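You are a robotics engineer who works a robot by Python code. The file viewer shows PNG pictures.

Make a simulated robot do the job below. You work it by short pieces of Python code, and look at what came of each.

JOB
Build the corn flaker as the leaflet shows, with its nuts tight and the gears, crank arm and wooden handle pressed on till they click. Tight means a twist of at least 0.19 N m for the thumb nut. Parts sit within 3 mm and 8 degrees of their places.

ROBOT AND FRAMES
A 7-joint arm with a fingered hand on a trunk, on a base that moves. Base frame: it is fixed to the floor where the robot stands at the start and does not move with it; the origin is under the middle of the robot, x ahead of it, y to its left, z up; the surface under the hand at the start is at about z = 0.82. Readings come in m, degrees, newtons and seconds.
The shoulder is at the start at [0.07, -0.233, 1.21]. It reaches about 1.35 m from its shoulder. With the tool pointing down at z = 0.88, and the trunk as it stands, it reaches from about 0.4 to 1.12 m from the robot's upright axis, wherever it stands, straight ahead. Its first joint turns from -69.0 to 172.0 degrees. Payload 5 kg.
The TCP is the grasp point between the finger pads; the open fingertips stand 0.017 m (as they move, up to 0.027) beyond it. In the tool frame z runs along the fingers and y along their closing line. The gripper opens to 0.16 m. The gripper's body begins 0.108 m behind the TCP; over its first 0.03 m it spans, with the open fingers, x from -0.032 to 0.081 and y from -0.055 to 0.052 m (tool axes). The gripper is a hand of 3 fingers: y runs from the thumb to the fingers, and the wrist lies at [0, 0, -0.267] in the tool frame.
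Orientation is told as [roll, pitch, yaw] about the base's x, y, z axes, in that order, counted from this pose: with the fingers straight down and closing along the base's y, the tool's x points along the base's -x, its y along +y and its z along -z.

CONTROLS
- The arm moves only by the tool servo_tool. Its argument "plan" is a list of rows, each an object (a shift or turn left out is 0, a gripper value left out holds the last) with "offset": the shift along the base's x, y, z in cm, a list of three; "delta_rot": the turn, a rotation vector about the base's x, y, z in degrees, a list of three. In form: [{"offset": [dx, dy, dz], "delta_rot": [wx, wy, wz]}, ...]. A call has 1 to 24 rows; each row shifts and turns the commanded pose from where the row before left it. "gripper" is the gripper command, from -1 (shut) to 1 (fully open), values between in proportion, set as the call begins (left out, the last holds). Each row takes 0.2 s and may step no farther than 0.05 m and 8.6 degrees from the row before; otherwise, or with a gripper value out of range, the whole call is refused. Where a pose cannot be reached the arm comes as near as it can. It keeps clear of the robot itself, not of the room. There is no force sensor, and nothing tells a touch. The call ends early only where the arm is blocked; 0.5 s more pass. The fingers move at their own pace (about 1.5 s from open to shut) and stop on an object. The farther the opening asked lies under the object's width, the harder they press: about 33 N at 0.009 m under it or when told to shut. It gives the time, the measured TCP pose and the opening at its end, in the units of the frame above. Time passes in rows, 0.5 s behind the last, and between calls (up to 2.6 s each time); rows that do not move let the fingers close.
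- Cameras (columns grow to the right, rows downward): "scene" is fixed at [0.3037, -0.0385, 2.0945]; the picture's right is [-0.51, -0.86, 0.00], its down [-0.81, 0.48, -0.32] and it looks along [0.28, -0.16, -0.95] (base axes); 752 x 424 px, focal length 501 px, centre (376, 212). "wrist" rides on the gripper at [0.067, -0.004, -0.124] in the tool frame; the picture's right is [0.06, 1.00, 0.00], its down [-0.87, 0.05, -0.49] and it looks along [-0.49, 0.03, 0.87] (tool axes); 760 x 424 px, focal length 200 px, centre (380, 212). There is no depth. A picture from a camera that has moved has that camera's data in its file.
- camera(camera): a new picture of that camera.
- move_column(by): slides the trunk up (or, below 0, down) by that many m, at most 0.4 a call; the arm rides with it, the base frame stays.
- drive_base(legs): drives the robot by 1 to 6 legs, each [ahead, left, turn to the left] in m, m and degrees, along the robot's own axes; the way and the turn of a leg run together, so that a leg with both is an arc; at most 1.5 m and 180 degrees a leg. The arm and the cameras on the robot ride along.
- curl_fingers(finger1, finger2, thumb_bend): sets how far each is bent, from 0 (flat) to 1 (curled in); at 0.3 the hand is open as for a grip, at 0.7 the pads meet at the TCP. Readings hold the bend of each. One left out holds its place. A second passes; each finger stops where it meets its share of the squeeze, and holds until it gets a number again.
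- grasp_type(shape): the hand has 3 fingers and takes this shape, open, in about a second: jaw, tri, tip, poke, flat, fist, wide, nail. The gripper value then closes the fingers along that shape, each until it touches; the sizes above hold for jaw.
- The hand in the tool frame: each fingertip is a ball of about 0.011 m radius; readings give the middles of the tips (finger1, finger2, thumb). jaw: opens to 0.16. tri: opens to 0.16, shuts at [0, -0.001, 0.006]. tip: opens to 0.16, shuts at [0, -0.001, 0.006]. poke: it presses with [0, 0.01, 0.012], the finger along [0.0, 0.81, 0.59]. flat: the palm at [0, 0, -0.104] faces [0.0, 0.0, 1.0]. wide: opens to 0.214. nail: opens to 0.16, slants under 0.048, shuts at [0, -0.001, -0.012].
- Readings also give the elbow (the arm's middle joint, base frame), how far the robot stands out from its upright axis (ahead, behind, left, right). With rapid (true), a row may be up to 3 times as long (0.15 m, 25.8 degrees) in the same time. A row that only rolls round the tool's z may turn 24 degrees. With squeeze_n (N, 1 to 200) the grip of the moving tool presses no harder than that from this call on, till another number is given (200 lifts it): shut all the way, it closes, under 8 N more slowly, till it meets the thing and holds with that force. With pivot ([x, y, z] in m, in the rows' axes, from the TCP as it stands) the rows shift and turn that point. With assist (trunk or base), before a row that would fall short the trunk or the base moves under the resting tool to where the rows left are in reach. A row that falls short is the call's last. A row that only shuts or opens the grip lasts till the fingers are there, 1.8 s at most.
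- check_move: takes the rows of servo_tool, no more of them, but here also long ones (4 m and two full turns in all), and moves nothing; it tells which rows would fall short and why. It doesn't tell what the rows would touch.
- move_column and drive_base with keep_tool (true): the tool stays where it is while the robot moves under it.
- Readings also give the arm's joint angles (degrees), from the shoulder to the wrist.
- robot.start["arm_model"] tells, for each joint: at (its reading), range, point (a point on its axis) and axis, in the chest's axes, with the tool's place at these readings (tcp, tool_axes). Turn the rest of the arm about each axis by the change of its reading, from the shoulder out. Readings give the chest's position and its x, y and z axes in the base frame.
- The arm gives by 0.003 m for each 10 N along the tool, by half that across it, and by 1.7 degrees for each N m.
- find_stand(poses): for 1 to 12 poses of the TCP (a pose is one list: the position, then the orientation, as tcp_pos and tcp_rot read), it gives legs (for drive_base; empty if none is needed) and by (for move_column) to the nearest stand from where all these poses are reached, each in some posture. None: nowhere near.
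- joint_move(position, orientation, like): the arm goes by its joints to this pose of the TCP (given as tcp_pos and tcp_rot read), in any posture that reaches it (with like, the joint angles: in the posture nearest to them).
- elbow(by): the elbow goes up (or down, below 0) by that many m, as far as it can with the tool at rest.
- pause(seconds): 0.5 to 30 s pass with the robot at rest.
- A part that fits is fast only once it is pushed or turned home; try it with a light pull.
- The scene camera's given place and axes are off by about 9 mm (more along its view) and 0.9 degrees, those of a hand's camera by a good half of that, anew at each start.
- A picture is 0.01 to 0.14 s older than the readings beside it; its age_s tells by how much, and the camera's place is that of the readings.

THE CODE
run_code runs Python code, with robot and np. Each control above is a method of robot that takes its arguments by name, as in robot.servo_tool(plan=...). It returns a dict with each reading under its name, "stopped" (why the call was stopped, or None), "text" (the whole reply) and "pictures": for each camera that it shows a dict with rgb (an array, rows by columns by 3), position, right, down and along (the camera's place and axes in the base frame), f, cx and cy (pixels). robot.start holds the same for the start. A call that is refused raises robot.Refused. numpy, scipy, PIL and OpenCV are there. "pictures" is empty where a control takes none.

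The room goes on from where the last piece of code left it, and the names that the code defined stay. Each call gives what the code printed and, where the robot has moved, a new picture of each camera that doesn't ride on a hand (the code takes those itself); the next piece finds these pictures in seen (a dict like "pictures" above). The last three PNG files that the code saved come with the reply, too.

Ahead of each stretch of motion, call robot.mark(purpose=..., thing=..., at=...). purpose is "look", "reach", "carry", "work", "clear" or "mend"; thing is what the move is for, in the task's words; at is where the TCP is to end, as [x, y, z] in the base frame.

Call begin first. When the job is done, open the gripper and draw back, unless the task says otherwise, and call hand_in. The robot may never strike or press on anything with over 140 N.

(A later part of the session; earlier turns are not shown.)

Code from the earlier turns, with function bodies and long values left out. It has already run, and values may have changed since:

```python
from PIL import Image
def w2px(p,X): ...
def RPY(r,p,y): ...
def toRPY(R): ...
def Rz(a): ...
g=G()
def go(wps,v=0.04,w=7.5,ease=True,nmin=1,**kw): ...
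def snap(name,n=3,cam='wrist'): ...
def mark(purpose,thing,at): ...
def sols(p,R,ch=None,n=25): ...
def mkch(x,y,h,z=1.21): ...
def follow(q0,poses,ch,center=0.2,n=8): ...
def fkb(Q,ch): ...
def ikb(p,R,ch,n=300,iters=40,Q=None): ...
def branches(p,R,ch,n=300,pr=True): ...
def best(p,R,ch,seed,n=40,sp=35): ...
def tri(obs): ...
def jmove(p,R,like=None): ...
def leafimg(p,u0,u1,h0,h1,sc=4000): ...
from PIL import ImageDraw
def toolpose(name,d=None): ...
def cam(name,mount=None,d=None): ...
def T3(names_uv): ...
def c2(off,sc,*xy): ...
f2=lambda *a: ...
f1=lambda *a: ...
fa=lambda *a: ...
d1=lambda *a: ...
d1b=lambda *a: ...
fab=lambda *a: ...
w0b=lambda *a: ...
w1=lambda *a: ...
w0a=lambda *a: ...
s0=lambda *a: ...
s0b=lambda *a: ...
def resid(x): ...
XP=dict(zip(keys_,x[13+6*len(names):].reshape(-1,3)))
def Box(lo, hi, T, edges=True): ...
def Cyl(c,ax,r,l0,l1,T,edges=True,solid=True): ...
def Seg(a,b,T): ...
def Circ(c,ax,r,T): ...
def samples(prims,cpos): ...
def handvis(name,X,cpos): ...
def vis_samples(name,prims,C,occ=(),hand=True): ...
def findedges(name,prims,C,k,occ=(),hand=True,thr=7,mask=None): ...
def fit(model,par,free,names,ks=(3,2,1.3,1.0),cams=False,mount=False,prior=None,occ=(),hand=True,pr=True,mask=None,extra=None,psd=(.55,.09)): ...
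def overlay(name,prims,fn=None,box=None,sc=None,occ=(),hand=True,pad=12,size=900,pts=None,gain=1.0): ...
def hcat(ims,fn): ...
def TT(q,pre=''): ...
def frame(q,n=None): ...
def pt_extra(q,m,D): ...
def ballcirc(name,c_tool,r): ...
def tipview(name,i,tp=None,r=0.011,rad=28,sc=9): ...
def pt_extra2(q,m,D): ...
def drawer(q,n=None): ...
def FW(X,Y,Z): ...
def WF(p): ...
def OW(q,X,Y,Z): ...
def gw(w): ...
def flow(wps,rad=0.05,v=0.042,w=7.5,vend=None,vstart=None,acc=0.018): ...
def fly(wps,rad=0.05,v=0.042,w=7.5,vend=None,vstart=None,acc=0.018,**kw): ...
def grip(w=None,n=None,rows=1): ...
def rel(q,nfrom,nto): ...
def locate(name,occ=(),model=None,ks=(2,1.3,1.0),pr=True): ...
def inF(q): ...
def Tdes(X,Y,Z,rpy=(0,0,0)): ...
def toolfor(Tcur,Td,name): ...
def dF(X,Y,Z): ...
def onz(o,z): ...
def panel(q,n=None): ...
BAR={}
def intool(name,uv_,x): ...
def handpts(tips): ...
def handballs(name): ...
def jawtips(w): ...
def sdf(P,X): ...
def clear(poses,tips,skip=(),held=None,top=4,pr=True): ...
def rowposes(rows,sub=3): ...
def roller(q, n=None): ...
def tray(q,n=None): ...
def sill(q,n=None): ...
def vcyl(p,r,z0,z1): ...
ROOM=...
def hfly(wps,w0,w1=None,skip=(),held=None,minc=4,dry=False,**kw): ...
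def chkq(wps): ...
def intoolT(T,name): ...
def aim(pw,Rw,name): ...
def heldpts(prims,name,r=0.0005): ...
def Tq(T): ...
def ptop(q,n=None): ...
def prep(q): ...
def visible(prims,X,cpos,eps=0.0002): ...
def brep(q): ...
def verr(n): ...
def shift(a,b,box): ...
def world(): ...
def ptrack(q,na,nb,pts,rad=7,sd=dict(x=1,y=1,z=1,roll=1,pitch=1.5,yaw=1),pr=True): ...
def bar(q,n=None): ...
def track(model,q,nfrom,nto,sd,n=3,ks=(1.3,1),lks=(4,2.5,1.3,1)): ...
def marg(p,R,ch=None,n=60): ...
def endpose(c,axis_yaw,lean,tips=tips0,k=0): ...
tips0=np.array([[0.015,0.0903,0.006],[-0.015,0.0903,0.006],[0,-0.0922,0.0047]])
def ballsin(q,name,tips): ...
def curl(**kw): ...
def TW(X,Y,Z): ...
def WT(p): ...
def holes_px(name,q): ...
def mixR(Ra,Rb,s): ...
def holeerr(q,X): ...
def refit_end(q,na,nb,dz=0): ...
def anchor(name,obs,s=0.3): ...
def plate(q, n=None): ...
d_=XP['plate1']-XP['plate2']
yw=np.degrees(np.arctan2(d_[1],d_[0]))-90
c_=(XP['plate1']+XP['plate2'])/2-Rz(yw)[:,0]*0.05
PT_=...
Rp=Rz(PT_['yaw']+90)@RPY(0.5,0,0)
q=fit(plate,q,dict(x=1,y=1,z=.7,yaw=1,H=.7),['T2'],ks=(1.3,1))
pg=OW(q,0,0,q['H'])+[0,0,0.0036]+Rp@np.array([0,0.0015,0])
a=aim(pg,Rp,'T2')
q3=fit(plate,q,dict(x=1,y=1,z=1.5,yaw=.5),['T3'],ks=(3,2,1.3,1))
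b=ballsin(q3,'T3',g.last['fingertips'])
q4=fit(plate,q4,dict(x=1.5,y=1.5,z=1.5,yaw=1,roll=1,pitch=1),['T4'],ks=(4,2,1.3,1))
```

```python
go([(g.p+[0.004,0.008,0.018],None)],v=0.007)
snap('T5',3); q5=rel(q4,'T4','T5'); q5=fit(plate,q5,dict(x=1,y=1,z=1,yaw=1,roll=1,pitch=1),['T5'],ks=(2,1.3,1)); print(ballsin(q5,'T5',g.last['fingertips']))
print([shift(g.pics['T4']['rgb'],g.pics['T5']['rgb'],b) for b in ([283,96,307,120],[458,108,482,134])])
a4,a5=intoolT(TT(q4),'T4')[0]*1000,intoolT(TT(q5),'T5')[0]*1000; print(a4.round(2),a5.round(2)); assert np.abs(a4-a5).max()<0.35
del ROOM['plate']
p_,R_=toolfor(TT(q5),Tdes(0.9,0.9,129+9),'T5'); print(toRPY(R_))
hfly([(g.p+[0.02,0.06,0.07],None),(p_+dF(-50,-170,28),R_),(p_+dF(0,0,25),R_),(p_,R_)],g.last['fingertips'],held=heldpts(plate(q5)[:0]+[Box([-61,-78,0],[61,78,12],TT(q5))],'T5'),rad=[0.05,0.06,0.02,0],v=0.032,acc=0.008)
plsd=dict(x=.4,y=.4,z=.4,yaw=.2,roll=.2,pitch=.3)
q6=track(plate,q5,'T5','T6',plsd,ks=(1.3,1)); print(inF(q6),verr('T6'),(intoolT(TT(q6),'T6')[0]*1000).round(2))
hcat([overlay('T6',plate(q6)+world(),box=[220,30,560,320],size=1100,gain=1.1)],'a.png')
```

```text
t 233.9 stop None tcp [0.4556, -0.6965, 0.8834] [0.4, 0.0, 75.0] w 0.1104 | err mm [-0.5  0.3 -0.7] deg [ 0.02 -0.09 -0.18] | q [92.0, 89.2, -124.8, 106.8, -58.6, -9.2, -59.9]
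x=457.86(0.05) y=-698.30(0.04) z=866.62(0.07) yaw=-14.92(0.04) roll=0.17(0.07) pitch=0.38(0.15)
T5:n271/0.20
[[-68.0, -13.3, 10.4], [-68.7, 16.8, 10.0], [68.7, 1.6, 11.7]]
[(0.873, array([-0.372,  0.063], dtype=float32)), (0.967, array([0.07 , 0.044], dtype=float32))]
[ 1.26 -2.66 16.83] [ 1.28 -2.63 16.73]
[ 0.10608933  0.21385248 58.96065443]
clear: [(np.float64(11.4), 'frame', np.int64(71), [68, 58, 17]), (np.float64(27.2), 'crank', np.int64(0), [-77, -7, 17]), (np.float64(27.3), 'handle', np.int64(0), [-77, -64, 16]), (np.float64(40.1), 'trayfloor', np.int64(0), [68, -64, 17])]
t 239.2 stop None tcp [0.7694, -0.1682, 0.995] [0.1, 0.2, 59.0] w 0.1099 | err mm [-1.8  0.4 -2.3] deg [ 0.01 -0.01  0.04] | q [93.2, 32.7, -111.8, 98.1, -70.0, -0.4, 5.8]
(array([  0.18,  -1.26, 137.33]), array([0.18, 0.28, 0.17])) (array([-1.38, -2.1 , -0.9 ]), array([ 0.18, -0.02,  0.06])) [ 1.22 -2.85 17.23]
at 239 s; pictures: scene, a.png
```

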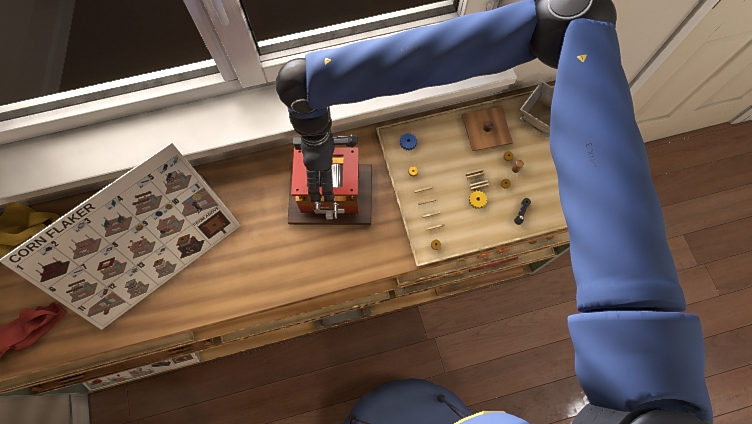

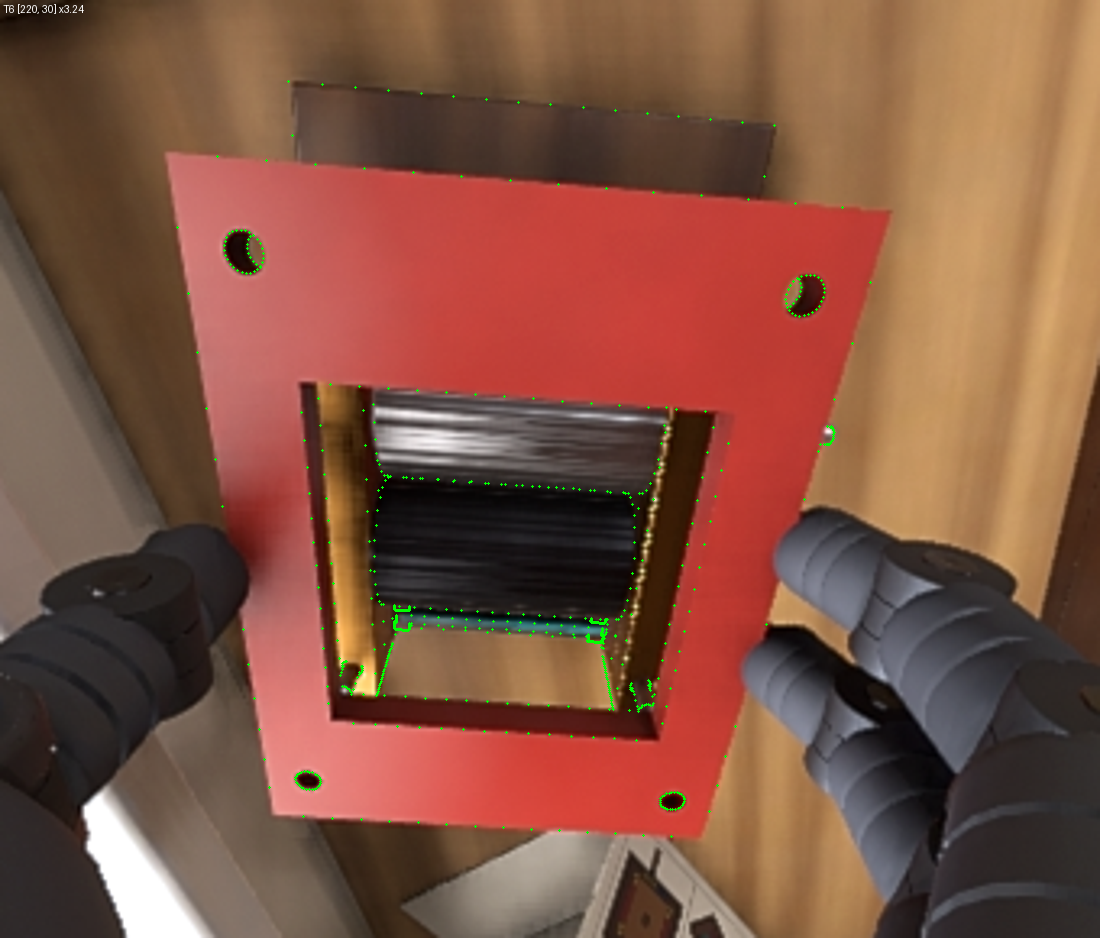

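```python
import inspect,time
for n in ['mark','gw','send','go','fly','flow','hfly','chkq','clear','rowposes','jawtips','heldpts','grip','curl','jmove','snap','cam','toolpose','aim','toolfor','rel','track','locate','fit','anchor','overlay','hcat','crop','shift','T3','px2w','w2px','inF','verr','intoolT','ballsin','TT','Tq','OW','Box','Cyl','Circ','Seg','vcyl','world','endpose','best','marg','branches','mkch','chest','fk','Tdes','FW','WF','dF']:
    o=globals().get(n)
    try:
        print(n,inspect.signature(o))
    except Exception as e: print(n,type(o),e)
print(g.p,toRPY(g.R))
print(q6)
print(list(ROOM.keys()),g.placed)
print(g.last.keys())
```

```text
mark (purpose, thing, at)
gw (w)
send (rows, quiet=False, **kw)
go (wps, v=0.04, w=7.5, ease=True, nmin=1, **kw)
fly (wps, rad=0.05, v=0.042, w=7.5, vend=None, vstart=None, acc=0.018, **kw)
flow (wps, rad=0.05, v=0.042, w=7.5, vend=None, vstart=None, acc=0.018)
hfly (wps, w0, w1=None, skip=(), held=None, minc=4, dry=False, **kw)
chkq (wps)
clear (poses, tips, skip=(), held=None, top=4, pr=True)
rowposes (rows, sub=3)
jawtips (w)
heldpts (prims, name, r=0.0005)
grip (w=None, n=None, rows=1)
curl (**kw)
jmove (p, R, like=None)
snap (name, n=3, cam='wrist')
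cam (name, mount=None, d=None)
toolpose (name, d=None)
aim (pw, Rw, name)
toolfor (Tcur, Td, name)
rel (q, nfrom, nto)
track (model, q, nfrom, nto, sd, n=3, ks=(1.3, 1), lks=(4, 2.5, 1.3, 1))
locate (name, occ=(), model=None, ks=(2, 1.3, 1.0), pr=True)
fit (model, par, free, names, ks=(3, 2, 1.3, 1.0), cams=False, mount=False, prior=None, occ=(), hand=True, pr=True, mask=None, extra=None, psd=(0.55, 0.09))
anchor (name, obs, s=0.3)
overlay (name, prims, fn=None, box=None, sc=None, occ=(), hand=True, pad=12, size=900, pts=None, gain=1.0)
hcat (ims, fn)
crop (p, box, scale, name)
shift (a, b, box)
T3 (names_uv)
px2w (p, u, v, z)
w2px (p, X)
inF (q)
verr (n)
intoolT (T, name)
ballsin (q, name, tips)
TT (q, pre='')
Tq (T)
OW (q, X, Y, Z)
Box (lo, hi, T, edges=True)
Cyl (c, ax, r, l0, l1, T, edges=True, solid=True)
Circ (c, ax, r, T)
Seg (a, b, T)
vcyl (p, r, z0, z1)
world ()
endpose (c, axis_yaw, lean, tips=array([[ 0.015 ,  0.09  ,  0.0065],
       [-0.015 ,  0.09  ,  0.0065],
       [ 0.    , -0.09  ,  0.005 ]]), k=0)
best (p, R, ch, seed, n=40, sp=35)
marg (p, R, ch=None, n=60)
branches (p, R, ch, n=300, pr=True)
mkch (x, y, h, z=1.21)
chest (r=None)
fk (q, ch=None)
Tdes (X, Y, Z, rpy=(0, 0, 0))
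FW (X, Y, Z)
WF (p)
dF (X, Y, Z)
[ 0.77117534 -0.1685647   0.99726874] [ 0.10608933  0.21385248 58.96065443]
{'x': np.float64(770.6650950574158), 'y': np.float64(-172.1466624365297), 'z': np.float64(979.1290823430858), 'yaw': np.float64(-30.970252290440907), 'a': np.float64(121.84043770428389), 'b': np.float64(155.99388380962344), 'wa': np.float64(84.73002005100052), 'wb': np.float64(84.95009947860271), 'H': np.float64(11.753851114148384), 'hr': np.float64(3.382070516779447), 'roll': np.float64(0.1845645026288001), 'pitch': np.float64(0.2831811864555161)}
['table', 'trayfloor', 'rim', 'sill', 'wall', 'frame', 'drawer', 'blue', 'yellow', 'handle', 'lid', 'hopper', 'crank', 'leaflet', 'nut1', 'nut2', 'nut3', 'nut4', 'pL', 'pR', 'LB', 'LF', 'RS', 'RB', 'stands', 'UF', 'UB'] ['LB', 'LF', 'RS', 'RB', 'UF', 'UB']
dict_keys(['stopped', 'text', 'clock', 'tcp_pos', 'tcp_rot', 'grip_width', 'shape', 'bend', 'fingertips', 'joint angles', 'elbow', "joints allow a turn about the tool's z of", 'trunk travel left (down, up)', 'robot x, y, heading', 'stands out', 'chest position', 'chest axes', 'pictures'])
at 239 s; pictures: none, as the robot has not moved
```

```python
mark('carry','top plate',FW(0,0,96.8)+np.array([0,0,0.018]))
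go([toolfor(TT(q6),Tdes(0,-0.2,132),'T6')],v=0.003)
q7=track(plate,q6,'T6','T7',plsd); print(inF(q7),verr('T7'))
overlay('T7',plate(q7)+world(),'o.png',box=[130,0,630,424],size=1300)
```

```text
t 239.8 stop None tcp [0.7702, -0.1692, 0.9909] [-0.2, 0.7, 59.0] w 0.1099 | err mm [-1.3 -1.7 -1. ] deg [-0.27  0.14  0.21] | q [92.9, 32.2, -112.0, 97.7, -70.1, -0.8, 6.0]
(array([  0.84,   0.15, 130.94]), array([-0.27, -0.03,  0.17])) (array([-0.58, -1.69, -1.93]), array([-0.11,  0.08,  0.24]))
at 240 s; pictures: scene, o.png
```

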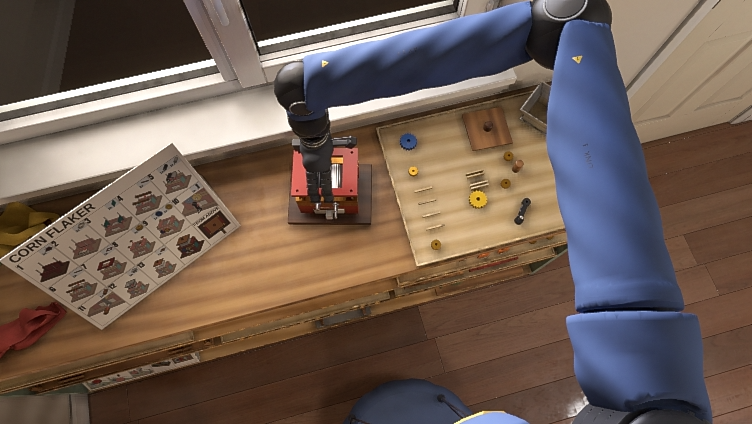

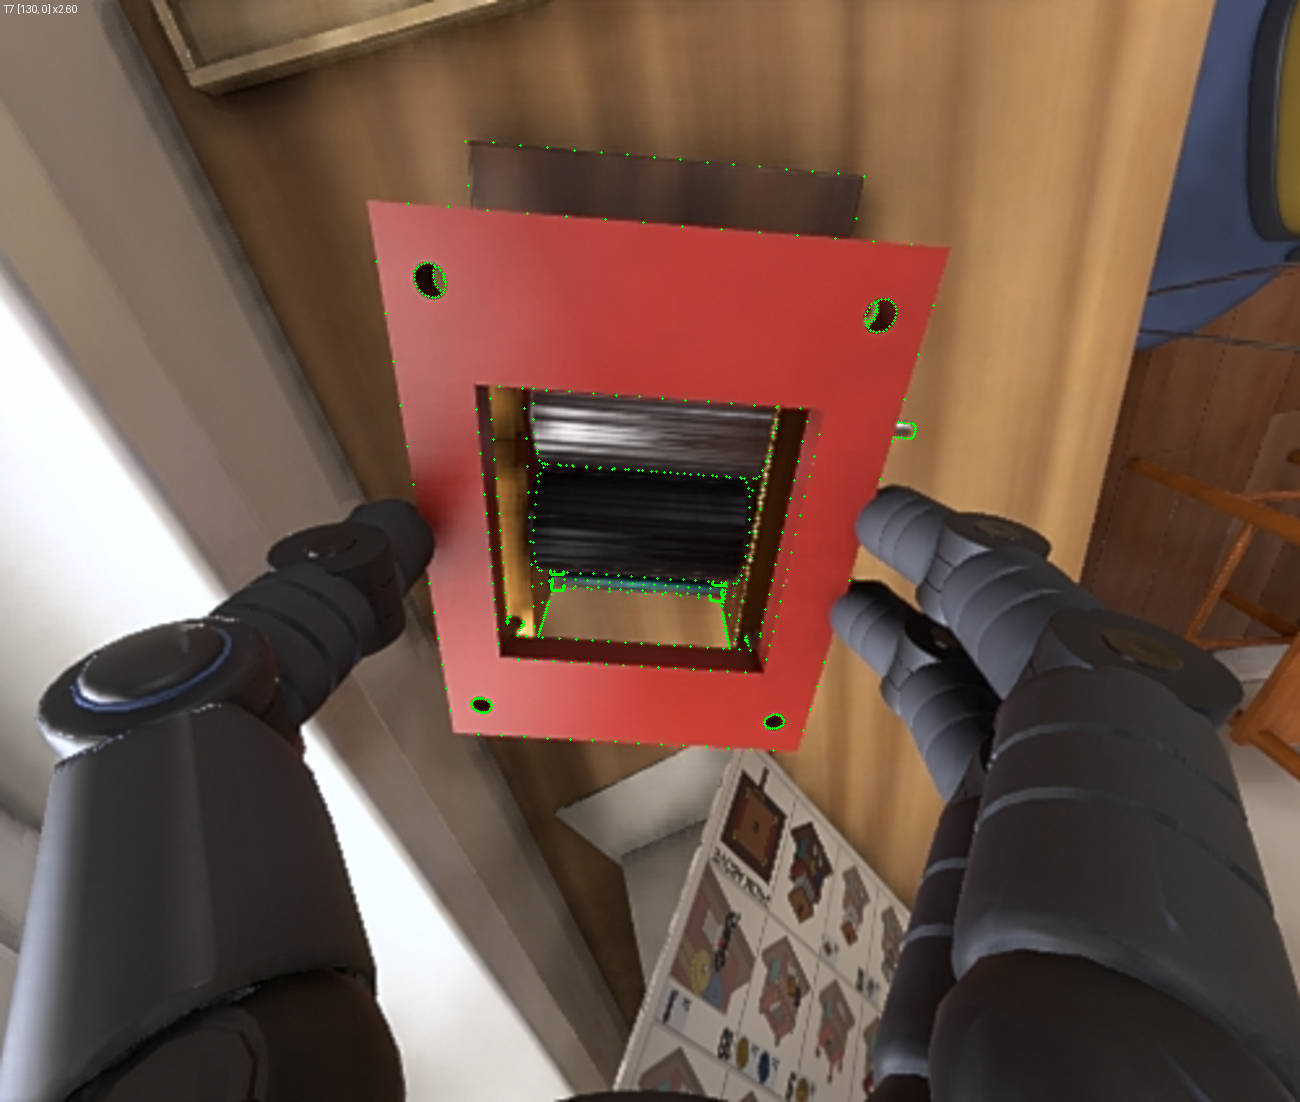

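```python
p_,R_=toolfor(TT(q7),Tdes(0.25,0.05,123,(-0.1,0,0.05)),'T7')
p1,R1=toolfor(TT(q7),Tdes(0.25,0.05,130.3,(-0.1,0,0.05)),'T7')
go([(p1,R1),(p_,R_)],v=0.002)
q8=track(plate,q7,'T7','T8',plsd); print(inF(q8),verr('T8'))
print(np.array(intoolT(TT(q7),'T7')[0])*1000,np.array(intoolT(TT(q8),'T8')[0])*1000)
overlay('T8',plate(q8)+world(),'o.png',box=[200,30,560,330],size=1200)
```

```text
t 241.2 stop None tcp [0.7694, -0.1674, 0.983] [-0.1, 0.3, 58.7] w 0.1098 | err mm [-1.6 -0.1 -1. ] deg [-0.03  0.08  0.04] | q [92.2, 32.3, -112.0, 97.5, -69.5, -1.3, 6.0]
(array([ -0.45,   0.46, 123.69]), array([ 0.12,  0.06, -0.06])) (array([-1.25, -1.34, -1.16]), array([ 0.13, -0.  ,  0.1 ]))
[ 1.20310002 -2.86360193 17.26814563] [ 1.21275935 -2.86493008 17.33703811]
at 241 s; pictures: scene, o.png
```

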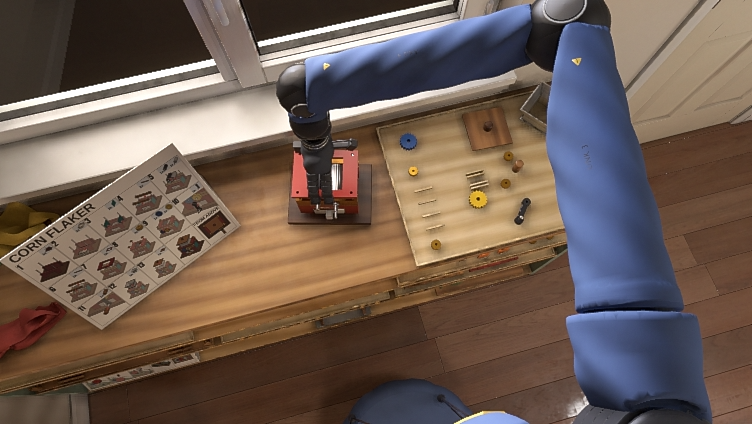

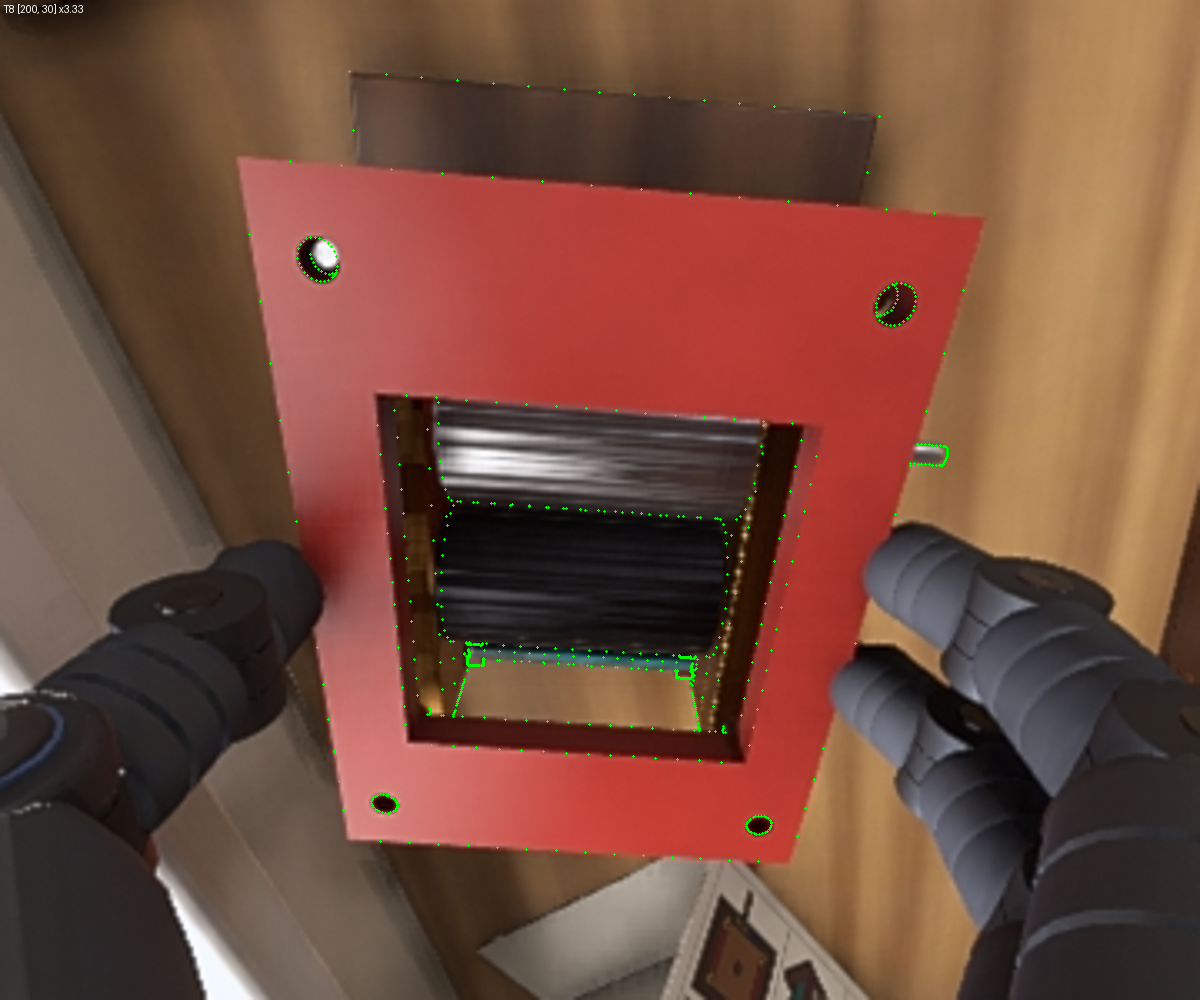

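```python
go([(g.p+dF(0.2,-0.2,-26.8),None)],v=0.004)
q9=track(plate,q8,'T8','T9',plsd); print(inF(q9),verr('T9'))
print(np.array(intoolT(TT(q9),'T9')[0])*1000)
overlay('T9',plate(q9)+world(),'o.png',box=[200,30,560,330],size=1200)
```

```text
t 243.2 stop None tcp [0.7698, -0.167, 0.9572] [-0.4, 0.4, 58.7] w 0.1093 | err mm [-1.2  0.6  0. ] deg [-0.28 -0.13  0.04] | q [90.6, 31.7, -113.3, 96.2, -67.5, -2.5, 5.3]
(array([-0.84,  0.84, 98.09]), array([ 0.14, -0.11, -0.16])) (array([-1.93, -0.74,  0.14]), array([ 0.01, -0.19, -0.02]))
[ 1.21738906 -2.87798517 17.44992033]
at 243 s; pictures: scene, o.png
```

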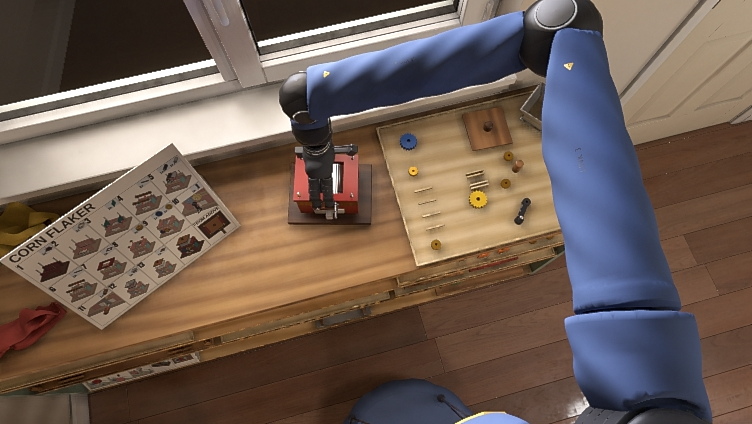

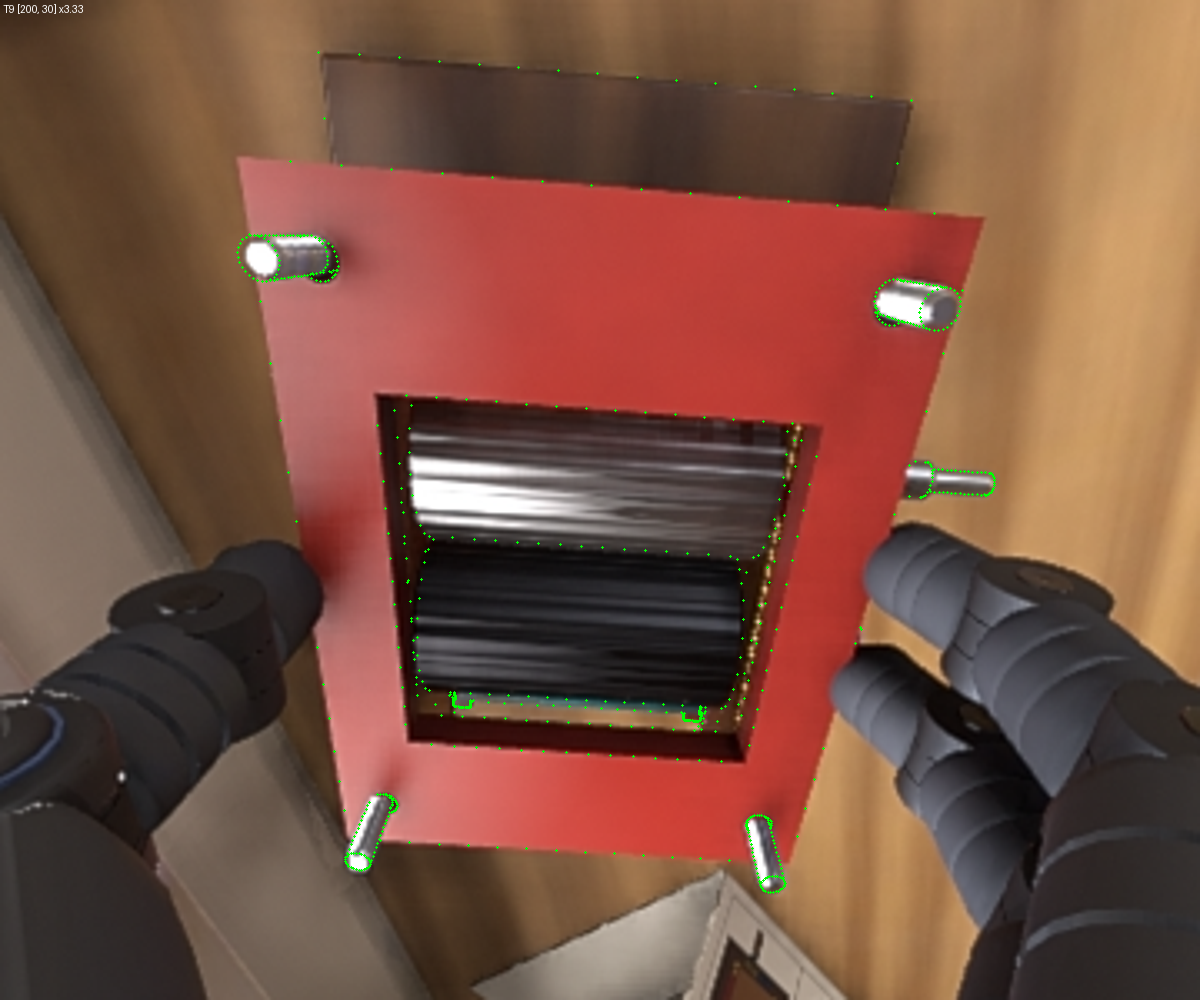

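```python
go([(g.p+dF(0.3,-0.3,-1.2),None)],v=0.002)
q10=track(plate,q9,'T9','T10',plsd); print(inF(q10),verr('T10'))
mark('clear','top plate',g.p+np.array([0,0,0.05]))
grip(0.135)
snap('T11'); locate('T11',occ=list(plate(q10)),pr=False,model=world(),ks=(3,2,1.3,1))
q11=fit(plate,q10,{'x':1,'y':1,'z':1,'yaw':.5,'roll':.5,'pitch':.5},['T11'],ks=(2,1.3,1),occ=world(),pr=False); print(inF(q11),verr('T11'))
overlay('T11',plate(q11)+world(),'o.png',box=[200,30,560,330],size=1200)
```

```text
t 243.5 stop None tcp [0.77, -0.167, 0.9569] [-0.4, 0.4, 58.7] w 0.1097 | err mm [-1.1  1.   0.9] deg [-0.28 -0.13  0.04] | q [90.6, 31.6, -113.3, 96.2, -67.5, -2.5, 5.4]
(array([-0.83,  0.84, 97.99]), array([ 0.12, -0.17, -0.13])) (array([-2.14, -0.31,  1.09]), array([-0.07, -0.2 , -0.02]))
t 244.9 stop None tcp [0.7697, -0.1676, 0.9554] [-0.1, 0.3, 58.6] w 0.1352 | err mm [-1.4  0.4 -0.6] deg [-0.03  0.08 -0.06] | q [90.5, 31.7, -113.2, 96.0, -67.4, -2.4, 5.2]
tips [[15.2, 78.4, 6.5], [-15.0, 78.0, 6.5], [0.4, -80.4, 3.5]] [0.36, 0.36, 0.36]
(array([-0.74,  0.85, 98.08]), array([ 0.11, -0.13, -0.1 ])) (array([-1.63, -0.59, -0.28]), array([ 0.08, -0.02, -0.03]))
at 245 s; pictures: scene, o.png
```

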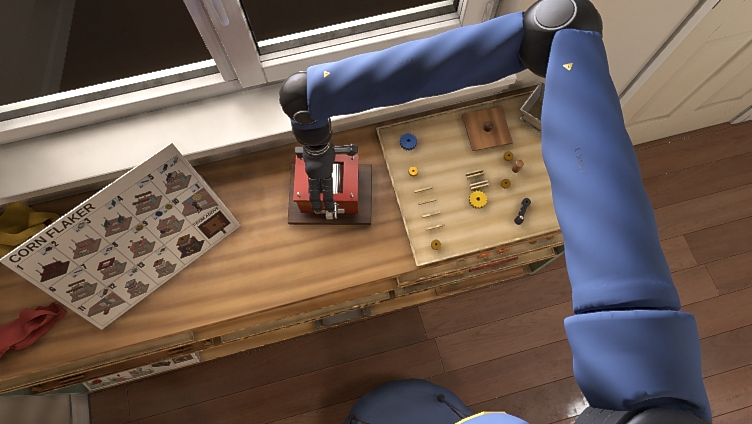

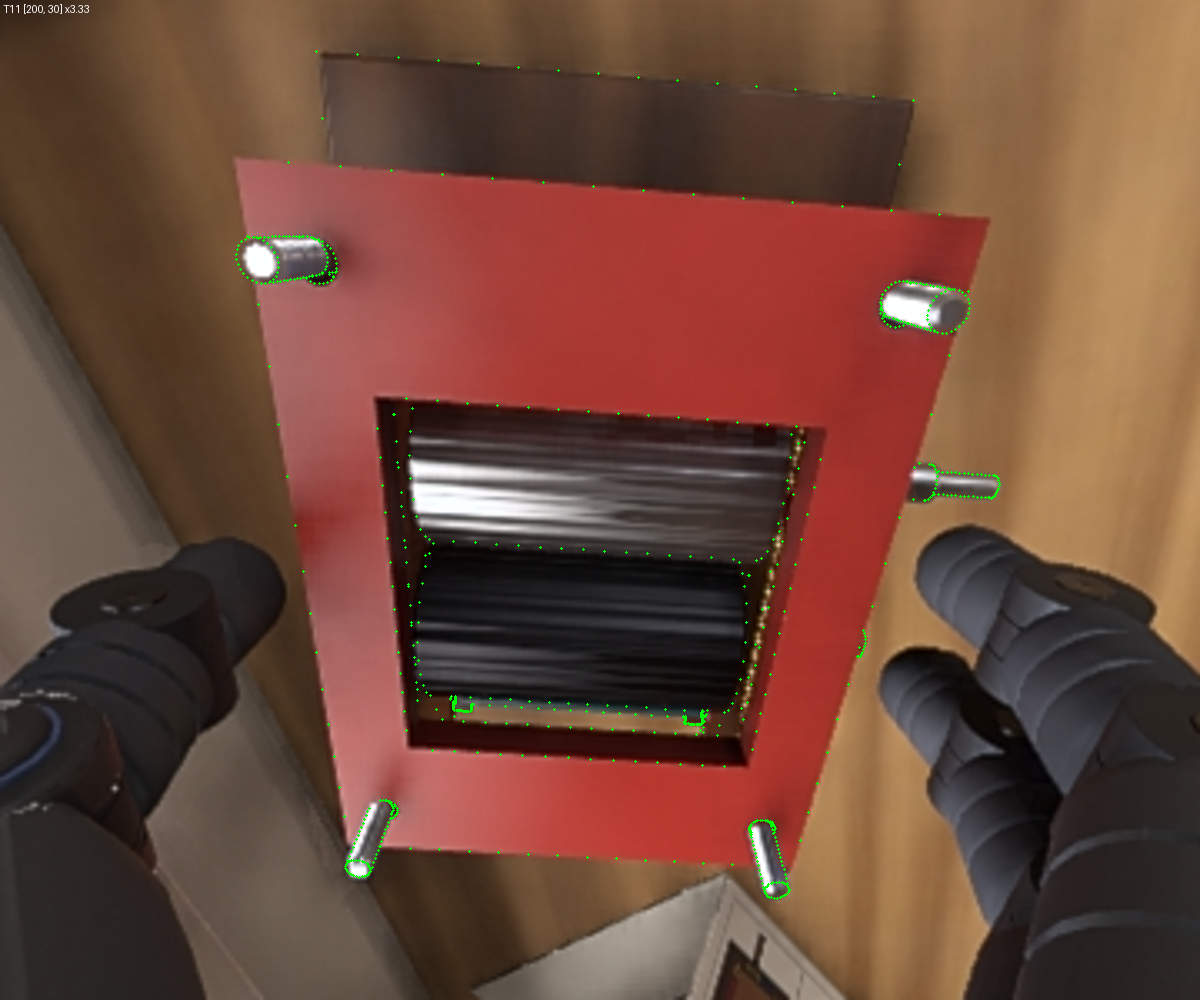

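```python
QP=dict(q11); ROOM['plate']=plate(QP); g.placed.append('plate')
def bestviews(P,k=4,minr=0):
    out=[]
    for n,p in g.pics.items():
        if p['cam']!='wrist': continue
        C=cam(n); d=np.array(P)-C['position']; z=d@C['along']
        if z<0.03: continue
        u,v=w2px(C,np.array(P))
        if 25<u<735 and 20<v<404: out.append((round(z,3),n,round(u),round(v)))
    return sorted(out)[:k]
for k in ['nut1','nut2','nut3','nut4']:
    print(k,XP[k],bestviews(XP[k],12))
```

```text
nut1 [ 0.71130733 -0.3931819   0.84423379] [(np.float64(0.098), 'U10', 520, 192), (np.float64(0.099), 'U11', 516, 195), (np.float64(0.099), 'U7', 499, 195), (np.float64(0.102), 'U12', 512, 148), (np.float64(0.103), 'U8', 495, 154), (np.float64(0.103), 'U8b', 495, 154), (np.float64(0.103), 'U9', 496, 154), (np.float64(0.121), 'U6', 488, 161), (np.float64(0.123), 'B2', 328, 154), (np.float64(0.123), 'U5', 467, 139), (np.float64(0.123), 'U5b', 467, 139), (np.float64(0.128), 'K2', 369, 98)]
nut2 [ 0.55422556 -0.58795428  0.84389464] [(np.float64(0.097), 'V1', 730, 129), (np.float64(0.105), 'V5', 702, 85), (np.float64(0.108), 'C1', 125, 22), (np.float64(0.113), 'V4', 683, 88), (np.float64(0.177), 'K2', 623, 246), (np.float64(0.19), 'D1', 237, 46), (np.float64(0.195), 'K3c', 604, 231), (np.float64(0.196), 'K3', 604, 231), (np.float64(0.196), 'K3b', 604, 231), (np.float64(0.205), 'K1', 586, 227), (np.float64(0.209), 'T3', 305, 327), (np.float64(0.215), 'P2', 331, 247)]
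nut3 [ 0.61609796 -0.64089516  0.84480136] [(np.float64(0.114), 'D2', 111, 78), (np.float64(0.141), 'V5', 590, 216), (np.float64(0.144), 'V2', 585, 210), (np.float64(0.148), 'V3', 581, 184), (np.float64(0.149), 'V4', 581, 212), (np.float64(0.149), 'V7', 567, 207), (np.float64(0.153), 'V8', 563, 180), (np.float64(0.158), 'K3', 706, 159), (np.float64(0.158), 'K3b', 706, 159), (np.float64(0.158), 'K3c', 706, 159), (np.float64(0.166), 'V6', 551, 189), (np.float64(0.167), 'K1', 679, 157)]
nut4 [ 0.50708763 -0.3352298   0.84311254] [(np.float64(0.157), 'D4', 25, 173), (np.float64(0.165), 'D3', 46, 181), (np.float64(0.188), 'R2', 447, 212), (np.float64(0.2), 'R1', 444, 206), (np.float64(0.202), 'C2', 371, 307), (np.float64(0.212), 'D7', 149, 142), (np.float64(0.221), 'C3', 372, 290), (np.float64(0.221), 'C3b', 372, 290), (np.float64(0.226), 'C1', 372, 288), (np.float64(0.232), 'V11', 628, 384), (np.float64(0.234), 'K2', 361, 306), (np.float64(0.24), 'V10', 617, 380)]
at 245 s; pictures: none, as the robot has not moved
```

```python
def zoom(n,P,half=40,size=400,gain=1.0):
    C=cam(n); u,v=w2px(C,np.array(P)); box=[int(u-half),int(v-half),int(u+half),int(v+half)]
    im=Image.fromarray(np.clip(C['rgb']*float(gain),0,255).astype(np.uint8)).crop(box).resize((size,size),Image.BICUBIC)
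    ImageDraw.Draw(im).text((3,3),'%s %s x%.2f'%(n,box[:2],size/2/half),fill=(255,255,255)); return im
def grid(ims,fn,nc=3):
    w=max(i.width for i in ims);h=max(i.height for i in ims);nr=(len(ims)+nc-1)//nc
    o=Image.new('RGB',(w*nc,h*nr))
    for k,i in enumerate(ims): o.paste(i,(k%nc*w,k//nc*h))
    o.save(fn)
d=np.array([0,0,-0.006])
grid([zoom(n,XP[k]+d,h) for n,k,h in [('U10','nut1',45),('U8','nut1',45),('B2','nut1',40),('K2','nut1',40),('V1','nut2',60),('V5','nut2',60),('V2','nut3',40),('K3','nut3',40),('D4','nut4',40),('R2','nut4',25),('C2','nut4',25),('V4','nut2',50)]],'o.png',4)
```

```text
at 245 s; pictures: o.png
```

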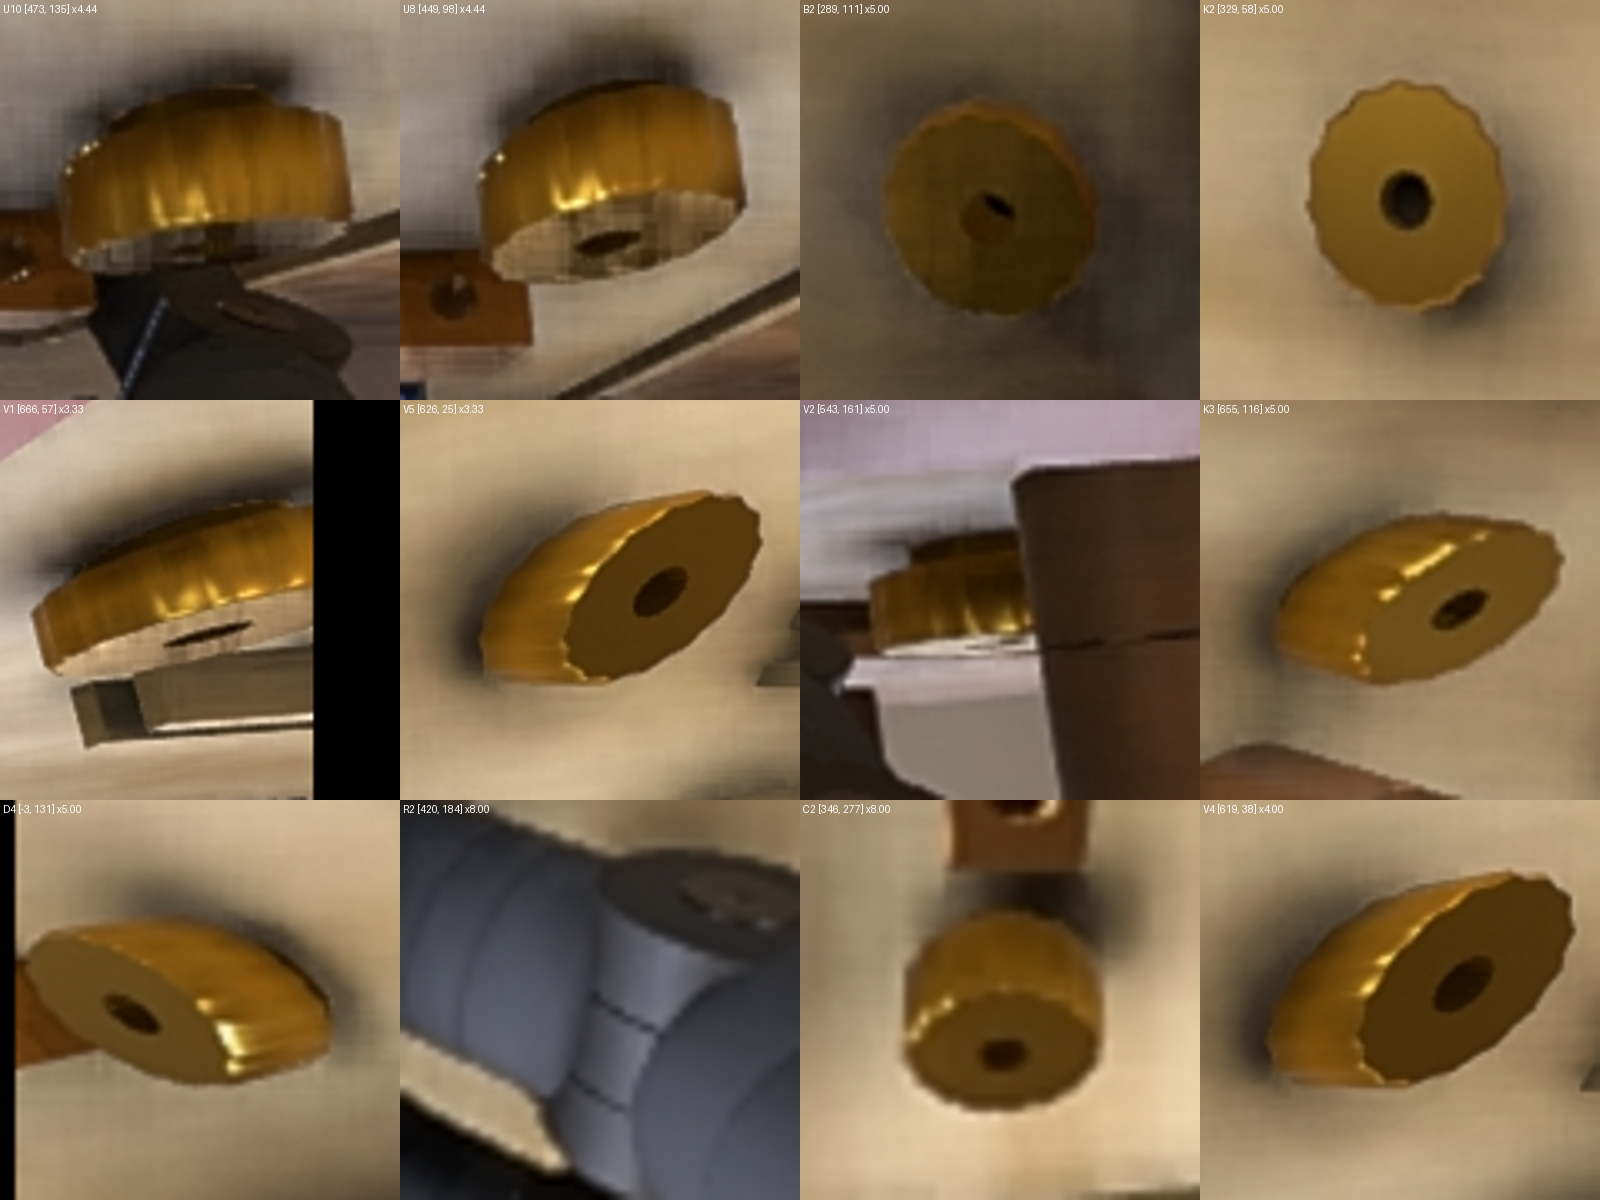

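```python
def nut(q,n=None):  # origin: middle of top face
    T=TT(q); return [Cyl([0,0,0],2,q['r'],-q['h'],0,T),Cyl([0,0,0],2,q['rc'],-q['H'],-q['h'],T),Circ([0,0,0],2,q['rh'],T)]
NQ={}
p=XP['nut1']*1000
q=dict(x=p[0],y=p[1],z=p[2],yaw=0,r=12.6,h=11,H=15,rc=8,rh=3)
q=fit(nut,q,dict(x=2,y=2,z=2,r=1,h=2,H=2,rc=2,rh=1),['U10','U8','U12','U6','B2','K2','U5'],ks=(4,2.5,1.5,1),cams=True,psd=(0.4,0.08))
grid([overlay(n,nut(q),size=400) for n in ['U10','U8','U12','U6','B2','K2']],'o.png',3)
NQ['nut1']=q
```

```text
x=711.21(0.24) y=-393.64(0.17) z=843.89(0.24) r=12.55(0.04) h=11.11(0.08) H=14.51(0.10) rc=9.01(0.12) rh=3.23(0.05)
U10:n103/0.26 U8:n103/0.35 U12:n105/0.30 U6:n109/0.25 B2:n85/0.39 K2:n89/0.44 U5:n97/0.52
   U10 [ 0.23 -0.17  0.15 -0.   -0.01 -0.01]
   U8 [ 0.48 -0.82  0.19 -0.   -0.03 -0.01]
   U12 [-0.25 -0.19 -0.62 -0.04 -0.02  0.02]
   U6 [ 0.12  0.26  0.1   0.02 -0.01 -0.01]
   B2 [-0.67  0.53 -0.07  0.   -0.   -0.03]
   K2 [ 0.05  0.25 -0.26  0.01  0.01  0.01]
   U5 [ 0.03  0.15  0.54  0.03  0.01 -0.01]
at 245 s; pictures: o.png
```

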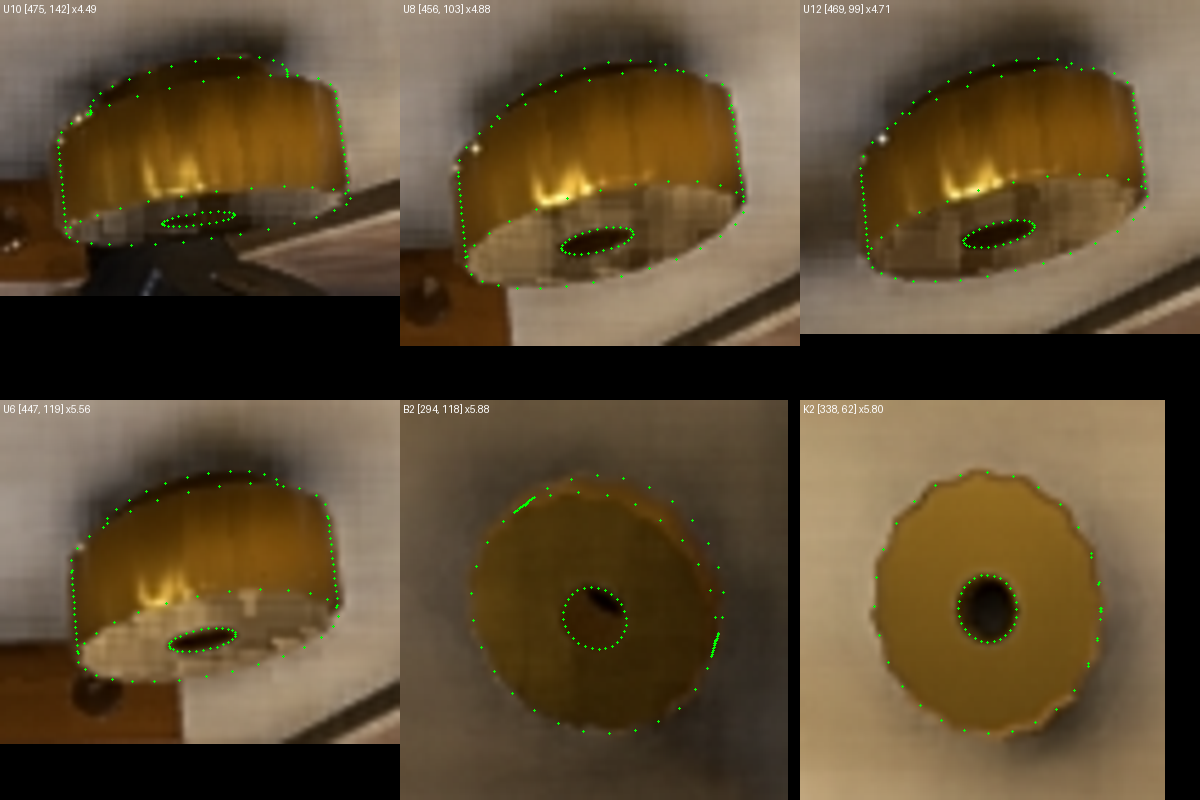

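```python
for k,ns in [('nut2',['V5','V4','K2','K3','K1','D1']),('nut3',['D2','V5','V4','K3','K1']),('nut4',['D4','D3','C2','C3','K2','D7'])]:
    p=XP[k]*1000; q=dict(NQ['nut1']); q.update(x=p[0],y=p[1])
    NQ[k]=fit(nut,q,dict(x=2,y=2,z=0.3),ns,ks=(4,2.5,1.5,1),cams=True,psd=(0.4,0.08),pr=False); print(k,[round(NQ[k][a],1) for a in 'xyz'])
for k in NQ: ROOM[k]=nut(NQ[k])
NC=np.array([0,0.0026,0.0])
def nutpose(k,yaw,dz=0):
    R=RPY(0,0,yaw); c=TT(NQ[k])[0]; p=c-R@NC; p[2]=0.8294+0.0113+0.006+dz; return p,R
for k in NQ:
    print(k,[(y,)+tuple(clear([nutpose(k,y,dz) for dz in (0,0.01,0.03)],jawtips(0.035),skip=(k,'trayfloor','table'),pr=False)[0][:2]) for y in range(-120,211,30)])
STUD={'FL':(-50.07,64.1),'FR':(-50.07,-64.1),'BL':(50.07,64.1),'BR':(50.07,-64.1)}
for s,(X,Y) in STUD.items():
    ps=[(FW(X,Y,109.8+12+6)-RPY(0,0,y)@NC,RPY(0,0,y)) for y in range(0,360,15)]
    print(s,FW(X,Y,129)); clear(ps,jawtips(0.035),skip=('plate',))
```

```text
nut2 [np.float64(553.6), np.float64(-588.6), np.float64(844.3)]
nut3 [np.float64(615.9), np.float64(-641.9), np.float64(844.1)]
nut4 [np.float64(507.0), np.float64(-335.0), np.float64(844.1)]
nut1 [(-120, np.float64(17.1), 'blue'), (-90, np.float64(15.5), 'blue'), (-60, np.float64(18.0), 'rim'), (-30, np.float64(16.9), 'rim'), (0, np.float64(16.8), 'rim'), (30, np.float64(18.3), 'rim'), (60, np.float64(19.6), 'blue'), (90, np.float64(23.8), 'blue'), (120, np.float64(25.1), 'rim'), (150, np.float64(17.3), 'rim'), (180, np.float64(17.5), 'rim'), (210, np.float64(18.0), 'blue')]
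nut2 [(-120, np.float64(-4.8), 'handle'), (-90, np.float64(15.6), 'handle'), (-60, np.float64(7.6), 'stands'), (-30, np.float64(11.8), 'stands'), (0, np.float64(0.1), 'handle'), (30, np.float64(-8.9), 'handle'), (60, np.float64(10.4), 'handle'), (90, np.float64(12.9), 'crank'), (120, np.float64(12.5), 'crank'), (150, np.float64(6.9), 'stands'), (180, np.float64(-12.4), 'handle'), (210, np.float64(-8.4), 'handle')]
nut3 [(-120, np.float64(-5.1), 'lid'), (-90, np.float64(-19.6), 'handle'), (-60, np.float64(-4.7), 'lid'), (-30, np.float64(4.5), 'lid'), (0, np.float64(13.2), 'handle'), (30, np.float64(-2.2), 'handle'), (60, np.float64(-18.1), 'handle'), (90, np.float64(-9.8), 'handle'), (120, np.float64(-15.6), 'handle'), (150, np.float64(-0.2), 'handle'), (180, np.float64(0.4), 'lid'), (210, np.float64(-6.5), 'lid')]
nut4 [(-120, np.float64(-1.7), 'rim'), (-90, np.float64(-1.6), 'rim'), (-60, np.float64(4.7), 'rim'), (-30, np.float64(16.5), 'rim'), (0, np.float64(4.9), 'rim'), (30, np.float64(-1.3), 'rim'), (60, np.float64(-1.0), 'rim'), (90, np.float64(-1.2), 'rim'), (120, np.float64(-1.1), 'rim'), (150, np.float64(5.5), 'rim'), (180, np.float64(17.1), 'rim'), (210, np.float64(4.1), 'rim')]
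FL [ 0.7614577  -0.09021201  0.97079468]
clear: [(np.float64(12.2), 'RB', np.int64(9), [15, 28, 6]), (np.float64(14.0), 'UF', np.int64(7), [15, 28, 6]), (np.float64(15.7), 'frame', np.int64(1), [-15, 28, 6]), (np.float64(31.8), 'LF', np.int64(7), [15, 28, 6])]
FR [ 0.69515586 -0.19993578  0.97079468]
clear: [(np.float64(12.0), 'RS', np.int64(23), [-15, 28, 6]), (np.float64(14.0), 'UF', np.int64(0), [-15, 28, 6]), (np.float64(15.7), 'frame', np.int64(7), [15, 28, 6]), (np.float64(31.8), 'LF', np.int64(0), [-15, 28, 6])]
BL [ 0.84716549 -0.14200192  0.97079468]
clear: [(np.float64(9.3), 'sill', np.int64(18), [-15, 44, -15]), (np.float64(12.2), 'RB', np.int64(11), [-15, 28, 6]), (np.float64(14.3), 'UB', np.int64(7), [15, 28, 6]), (np.float64(15.7), 'frame', np.int64(19), [15, 28, 6])]
BR [ 0.78086365 -0.25172569  0.97079468]
clear: [(np.float64(12.3), 'RS', np.int64(21), [15, 28, 6]), (np.float64(14.3), 'UB', np.int64(0), [-15, 28, 6]), (np.float64(15.7), 'frame', np.int64(13), [-15, 28, 6]), (np.float64(31.8), 'LB', np.int64(0), [-15, 28, 6])]
at 245 s; pictures: none, as the robot has not moved
```

```python
pn,Rn=nutpose('nut1',120)
mark('reach','thumb nut 1',pn)
up=g.p+np.array([0,0,0.062])
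wps=[(up,g.R),(np.array([pn[0]+0.005,pn[1]+0.03,1.0]),RPY(0,0,110)),(pn+np.array([0,0,0.075]),Rn)]
hfly(wps,0.135,skip=(),rad=[0.02,0.05,0],minc=3)
snap('N1')
q=fit(nut,NQ['nut1'],dict(x=2,y=2,z=0.1),['N1'],ks=(4,2.5,1.5,1)); print(verr('N1'))
overlay('N1',nut(q),'o.png',pad=120,size=900)
```

```text
clear: [(np.float64(6.4), 'plate', np.int64(0), [-15, 77, 6]), (np.float64(16.0), 'UF', np.int64(0), [-15, 77, 6]), (np.float64(17.7), 'UB', np.int64(0), [0, -81, 5]), (np.float64(20.5), 'RB', np.int64(0), [-15, 77, 6])]
t 248.0 stop None tcp [0.7113, -0.3914, 0.9208] [0.1, 0.3, 119.9] w 0.1352 | err mm [-2.2  0.9 -0.9] deg [-0.31 -0.06 -0.1 ] | q [93.5, 50.7, -122.8, 101.2, -60.2, -4.0, -71.1]
code17:30: RuntimeWarning: divide by zero encountered in divide
  Xs.append(P['c']+R[:,2]*s_*P['l']+P['r']*CS@R.T);Ts.append(CT@R.T*P['r']*2*np.pi/NC)
code17:30: RuntimeWarning: invalid value encountered in divide
  Xs.append(P['c']+R[:,2]*s_*P['l']+P['r']*CS@R.T);Ts.append(CT@R.T*P['r']*2*np.pi/NC)
x=710.43(0.89) y=-392.98(1.23) z=843.89(0.10)
N1:n28/0.23
(array([-1.34, -0.31, -0.48]), array([-0.32, -0.03, -0.07]))
at 248 s; pictures: scene, o.png
```

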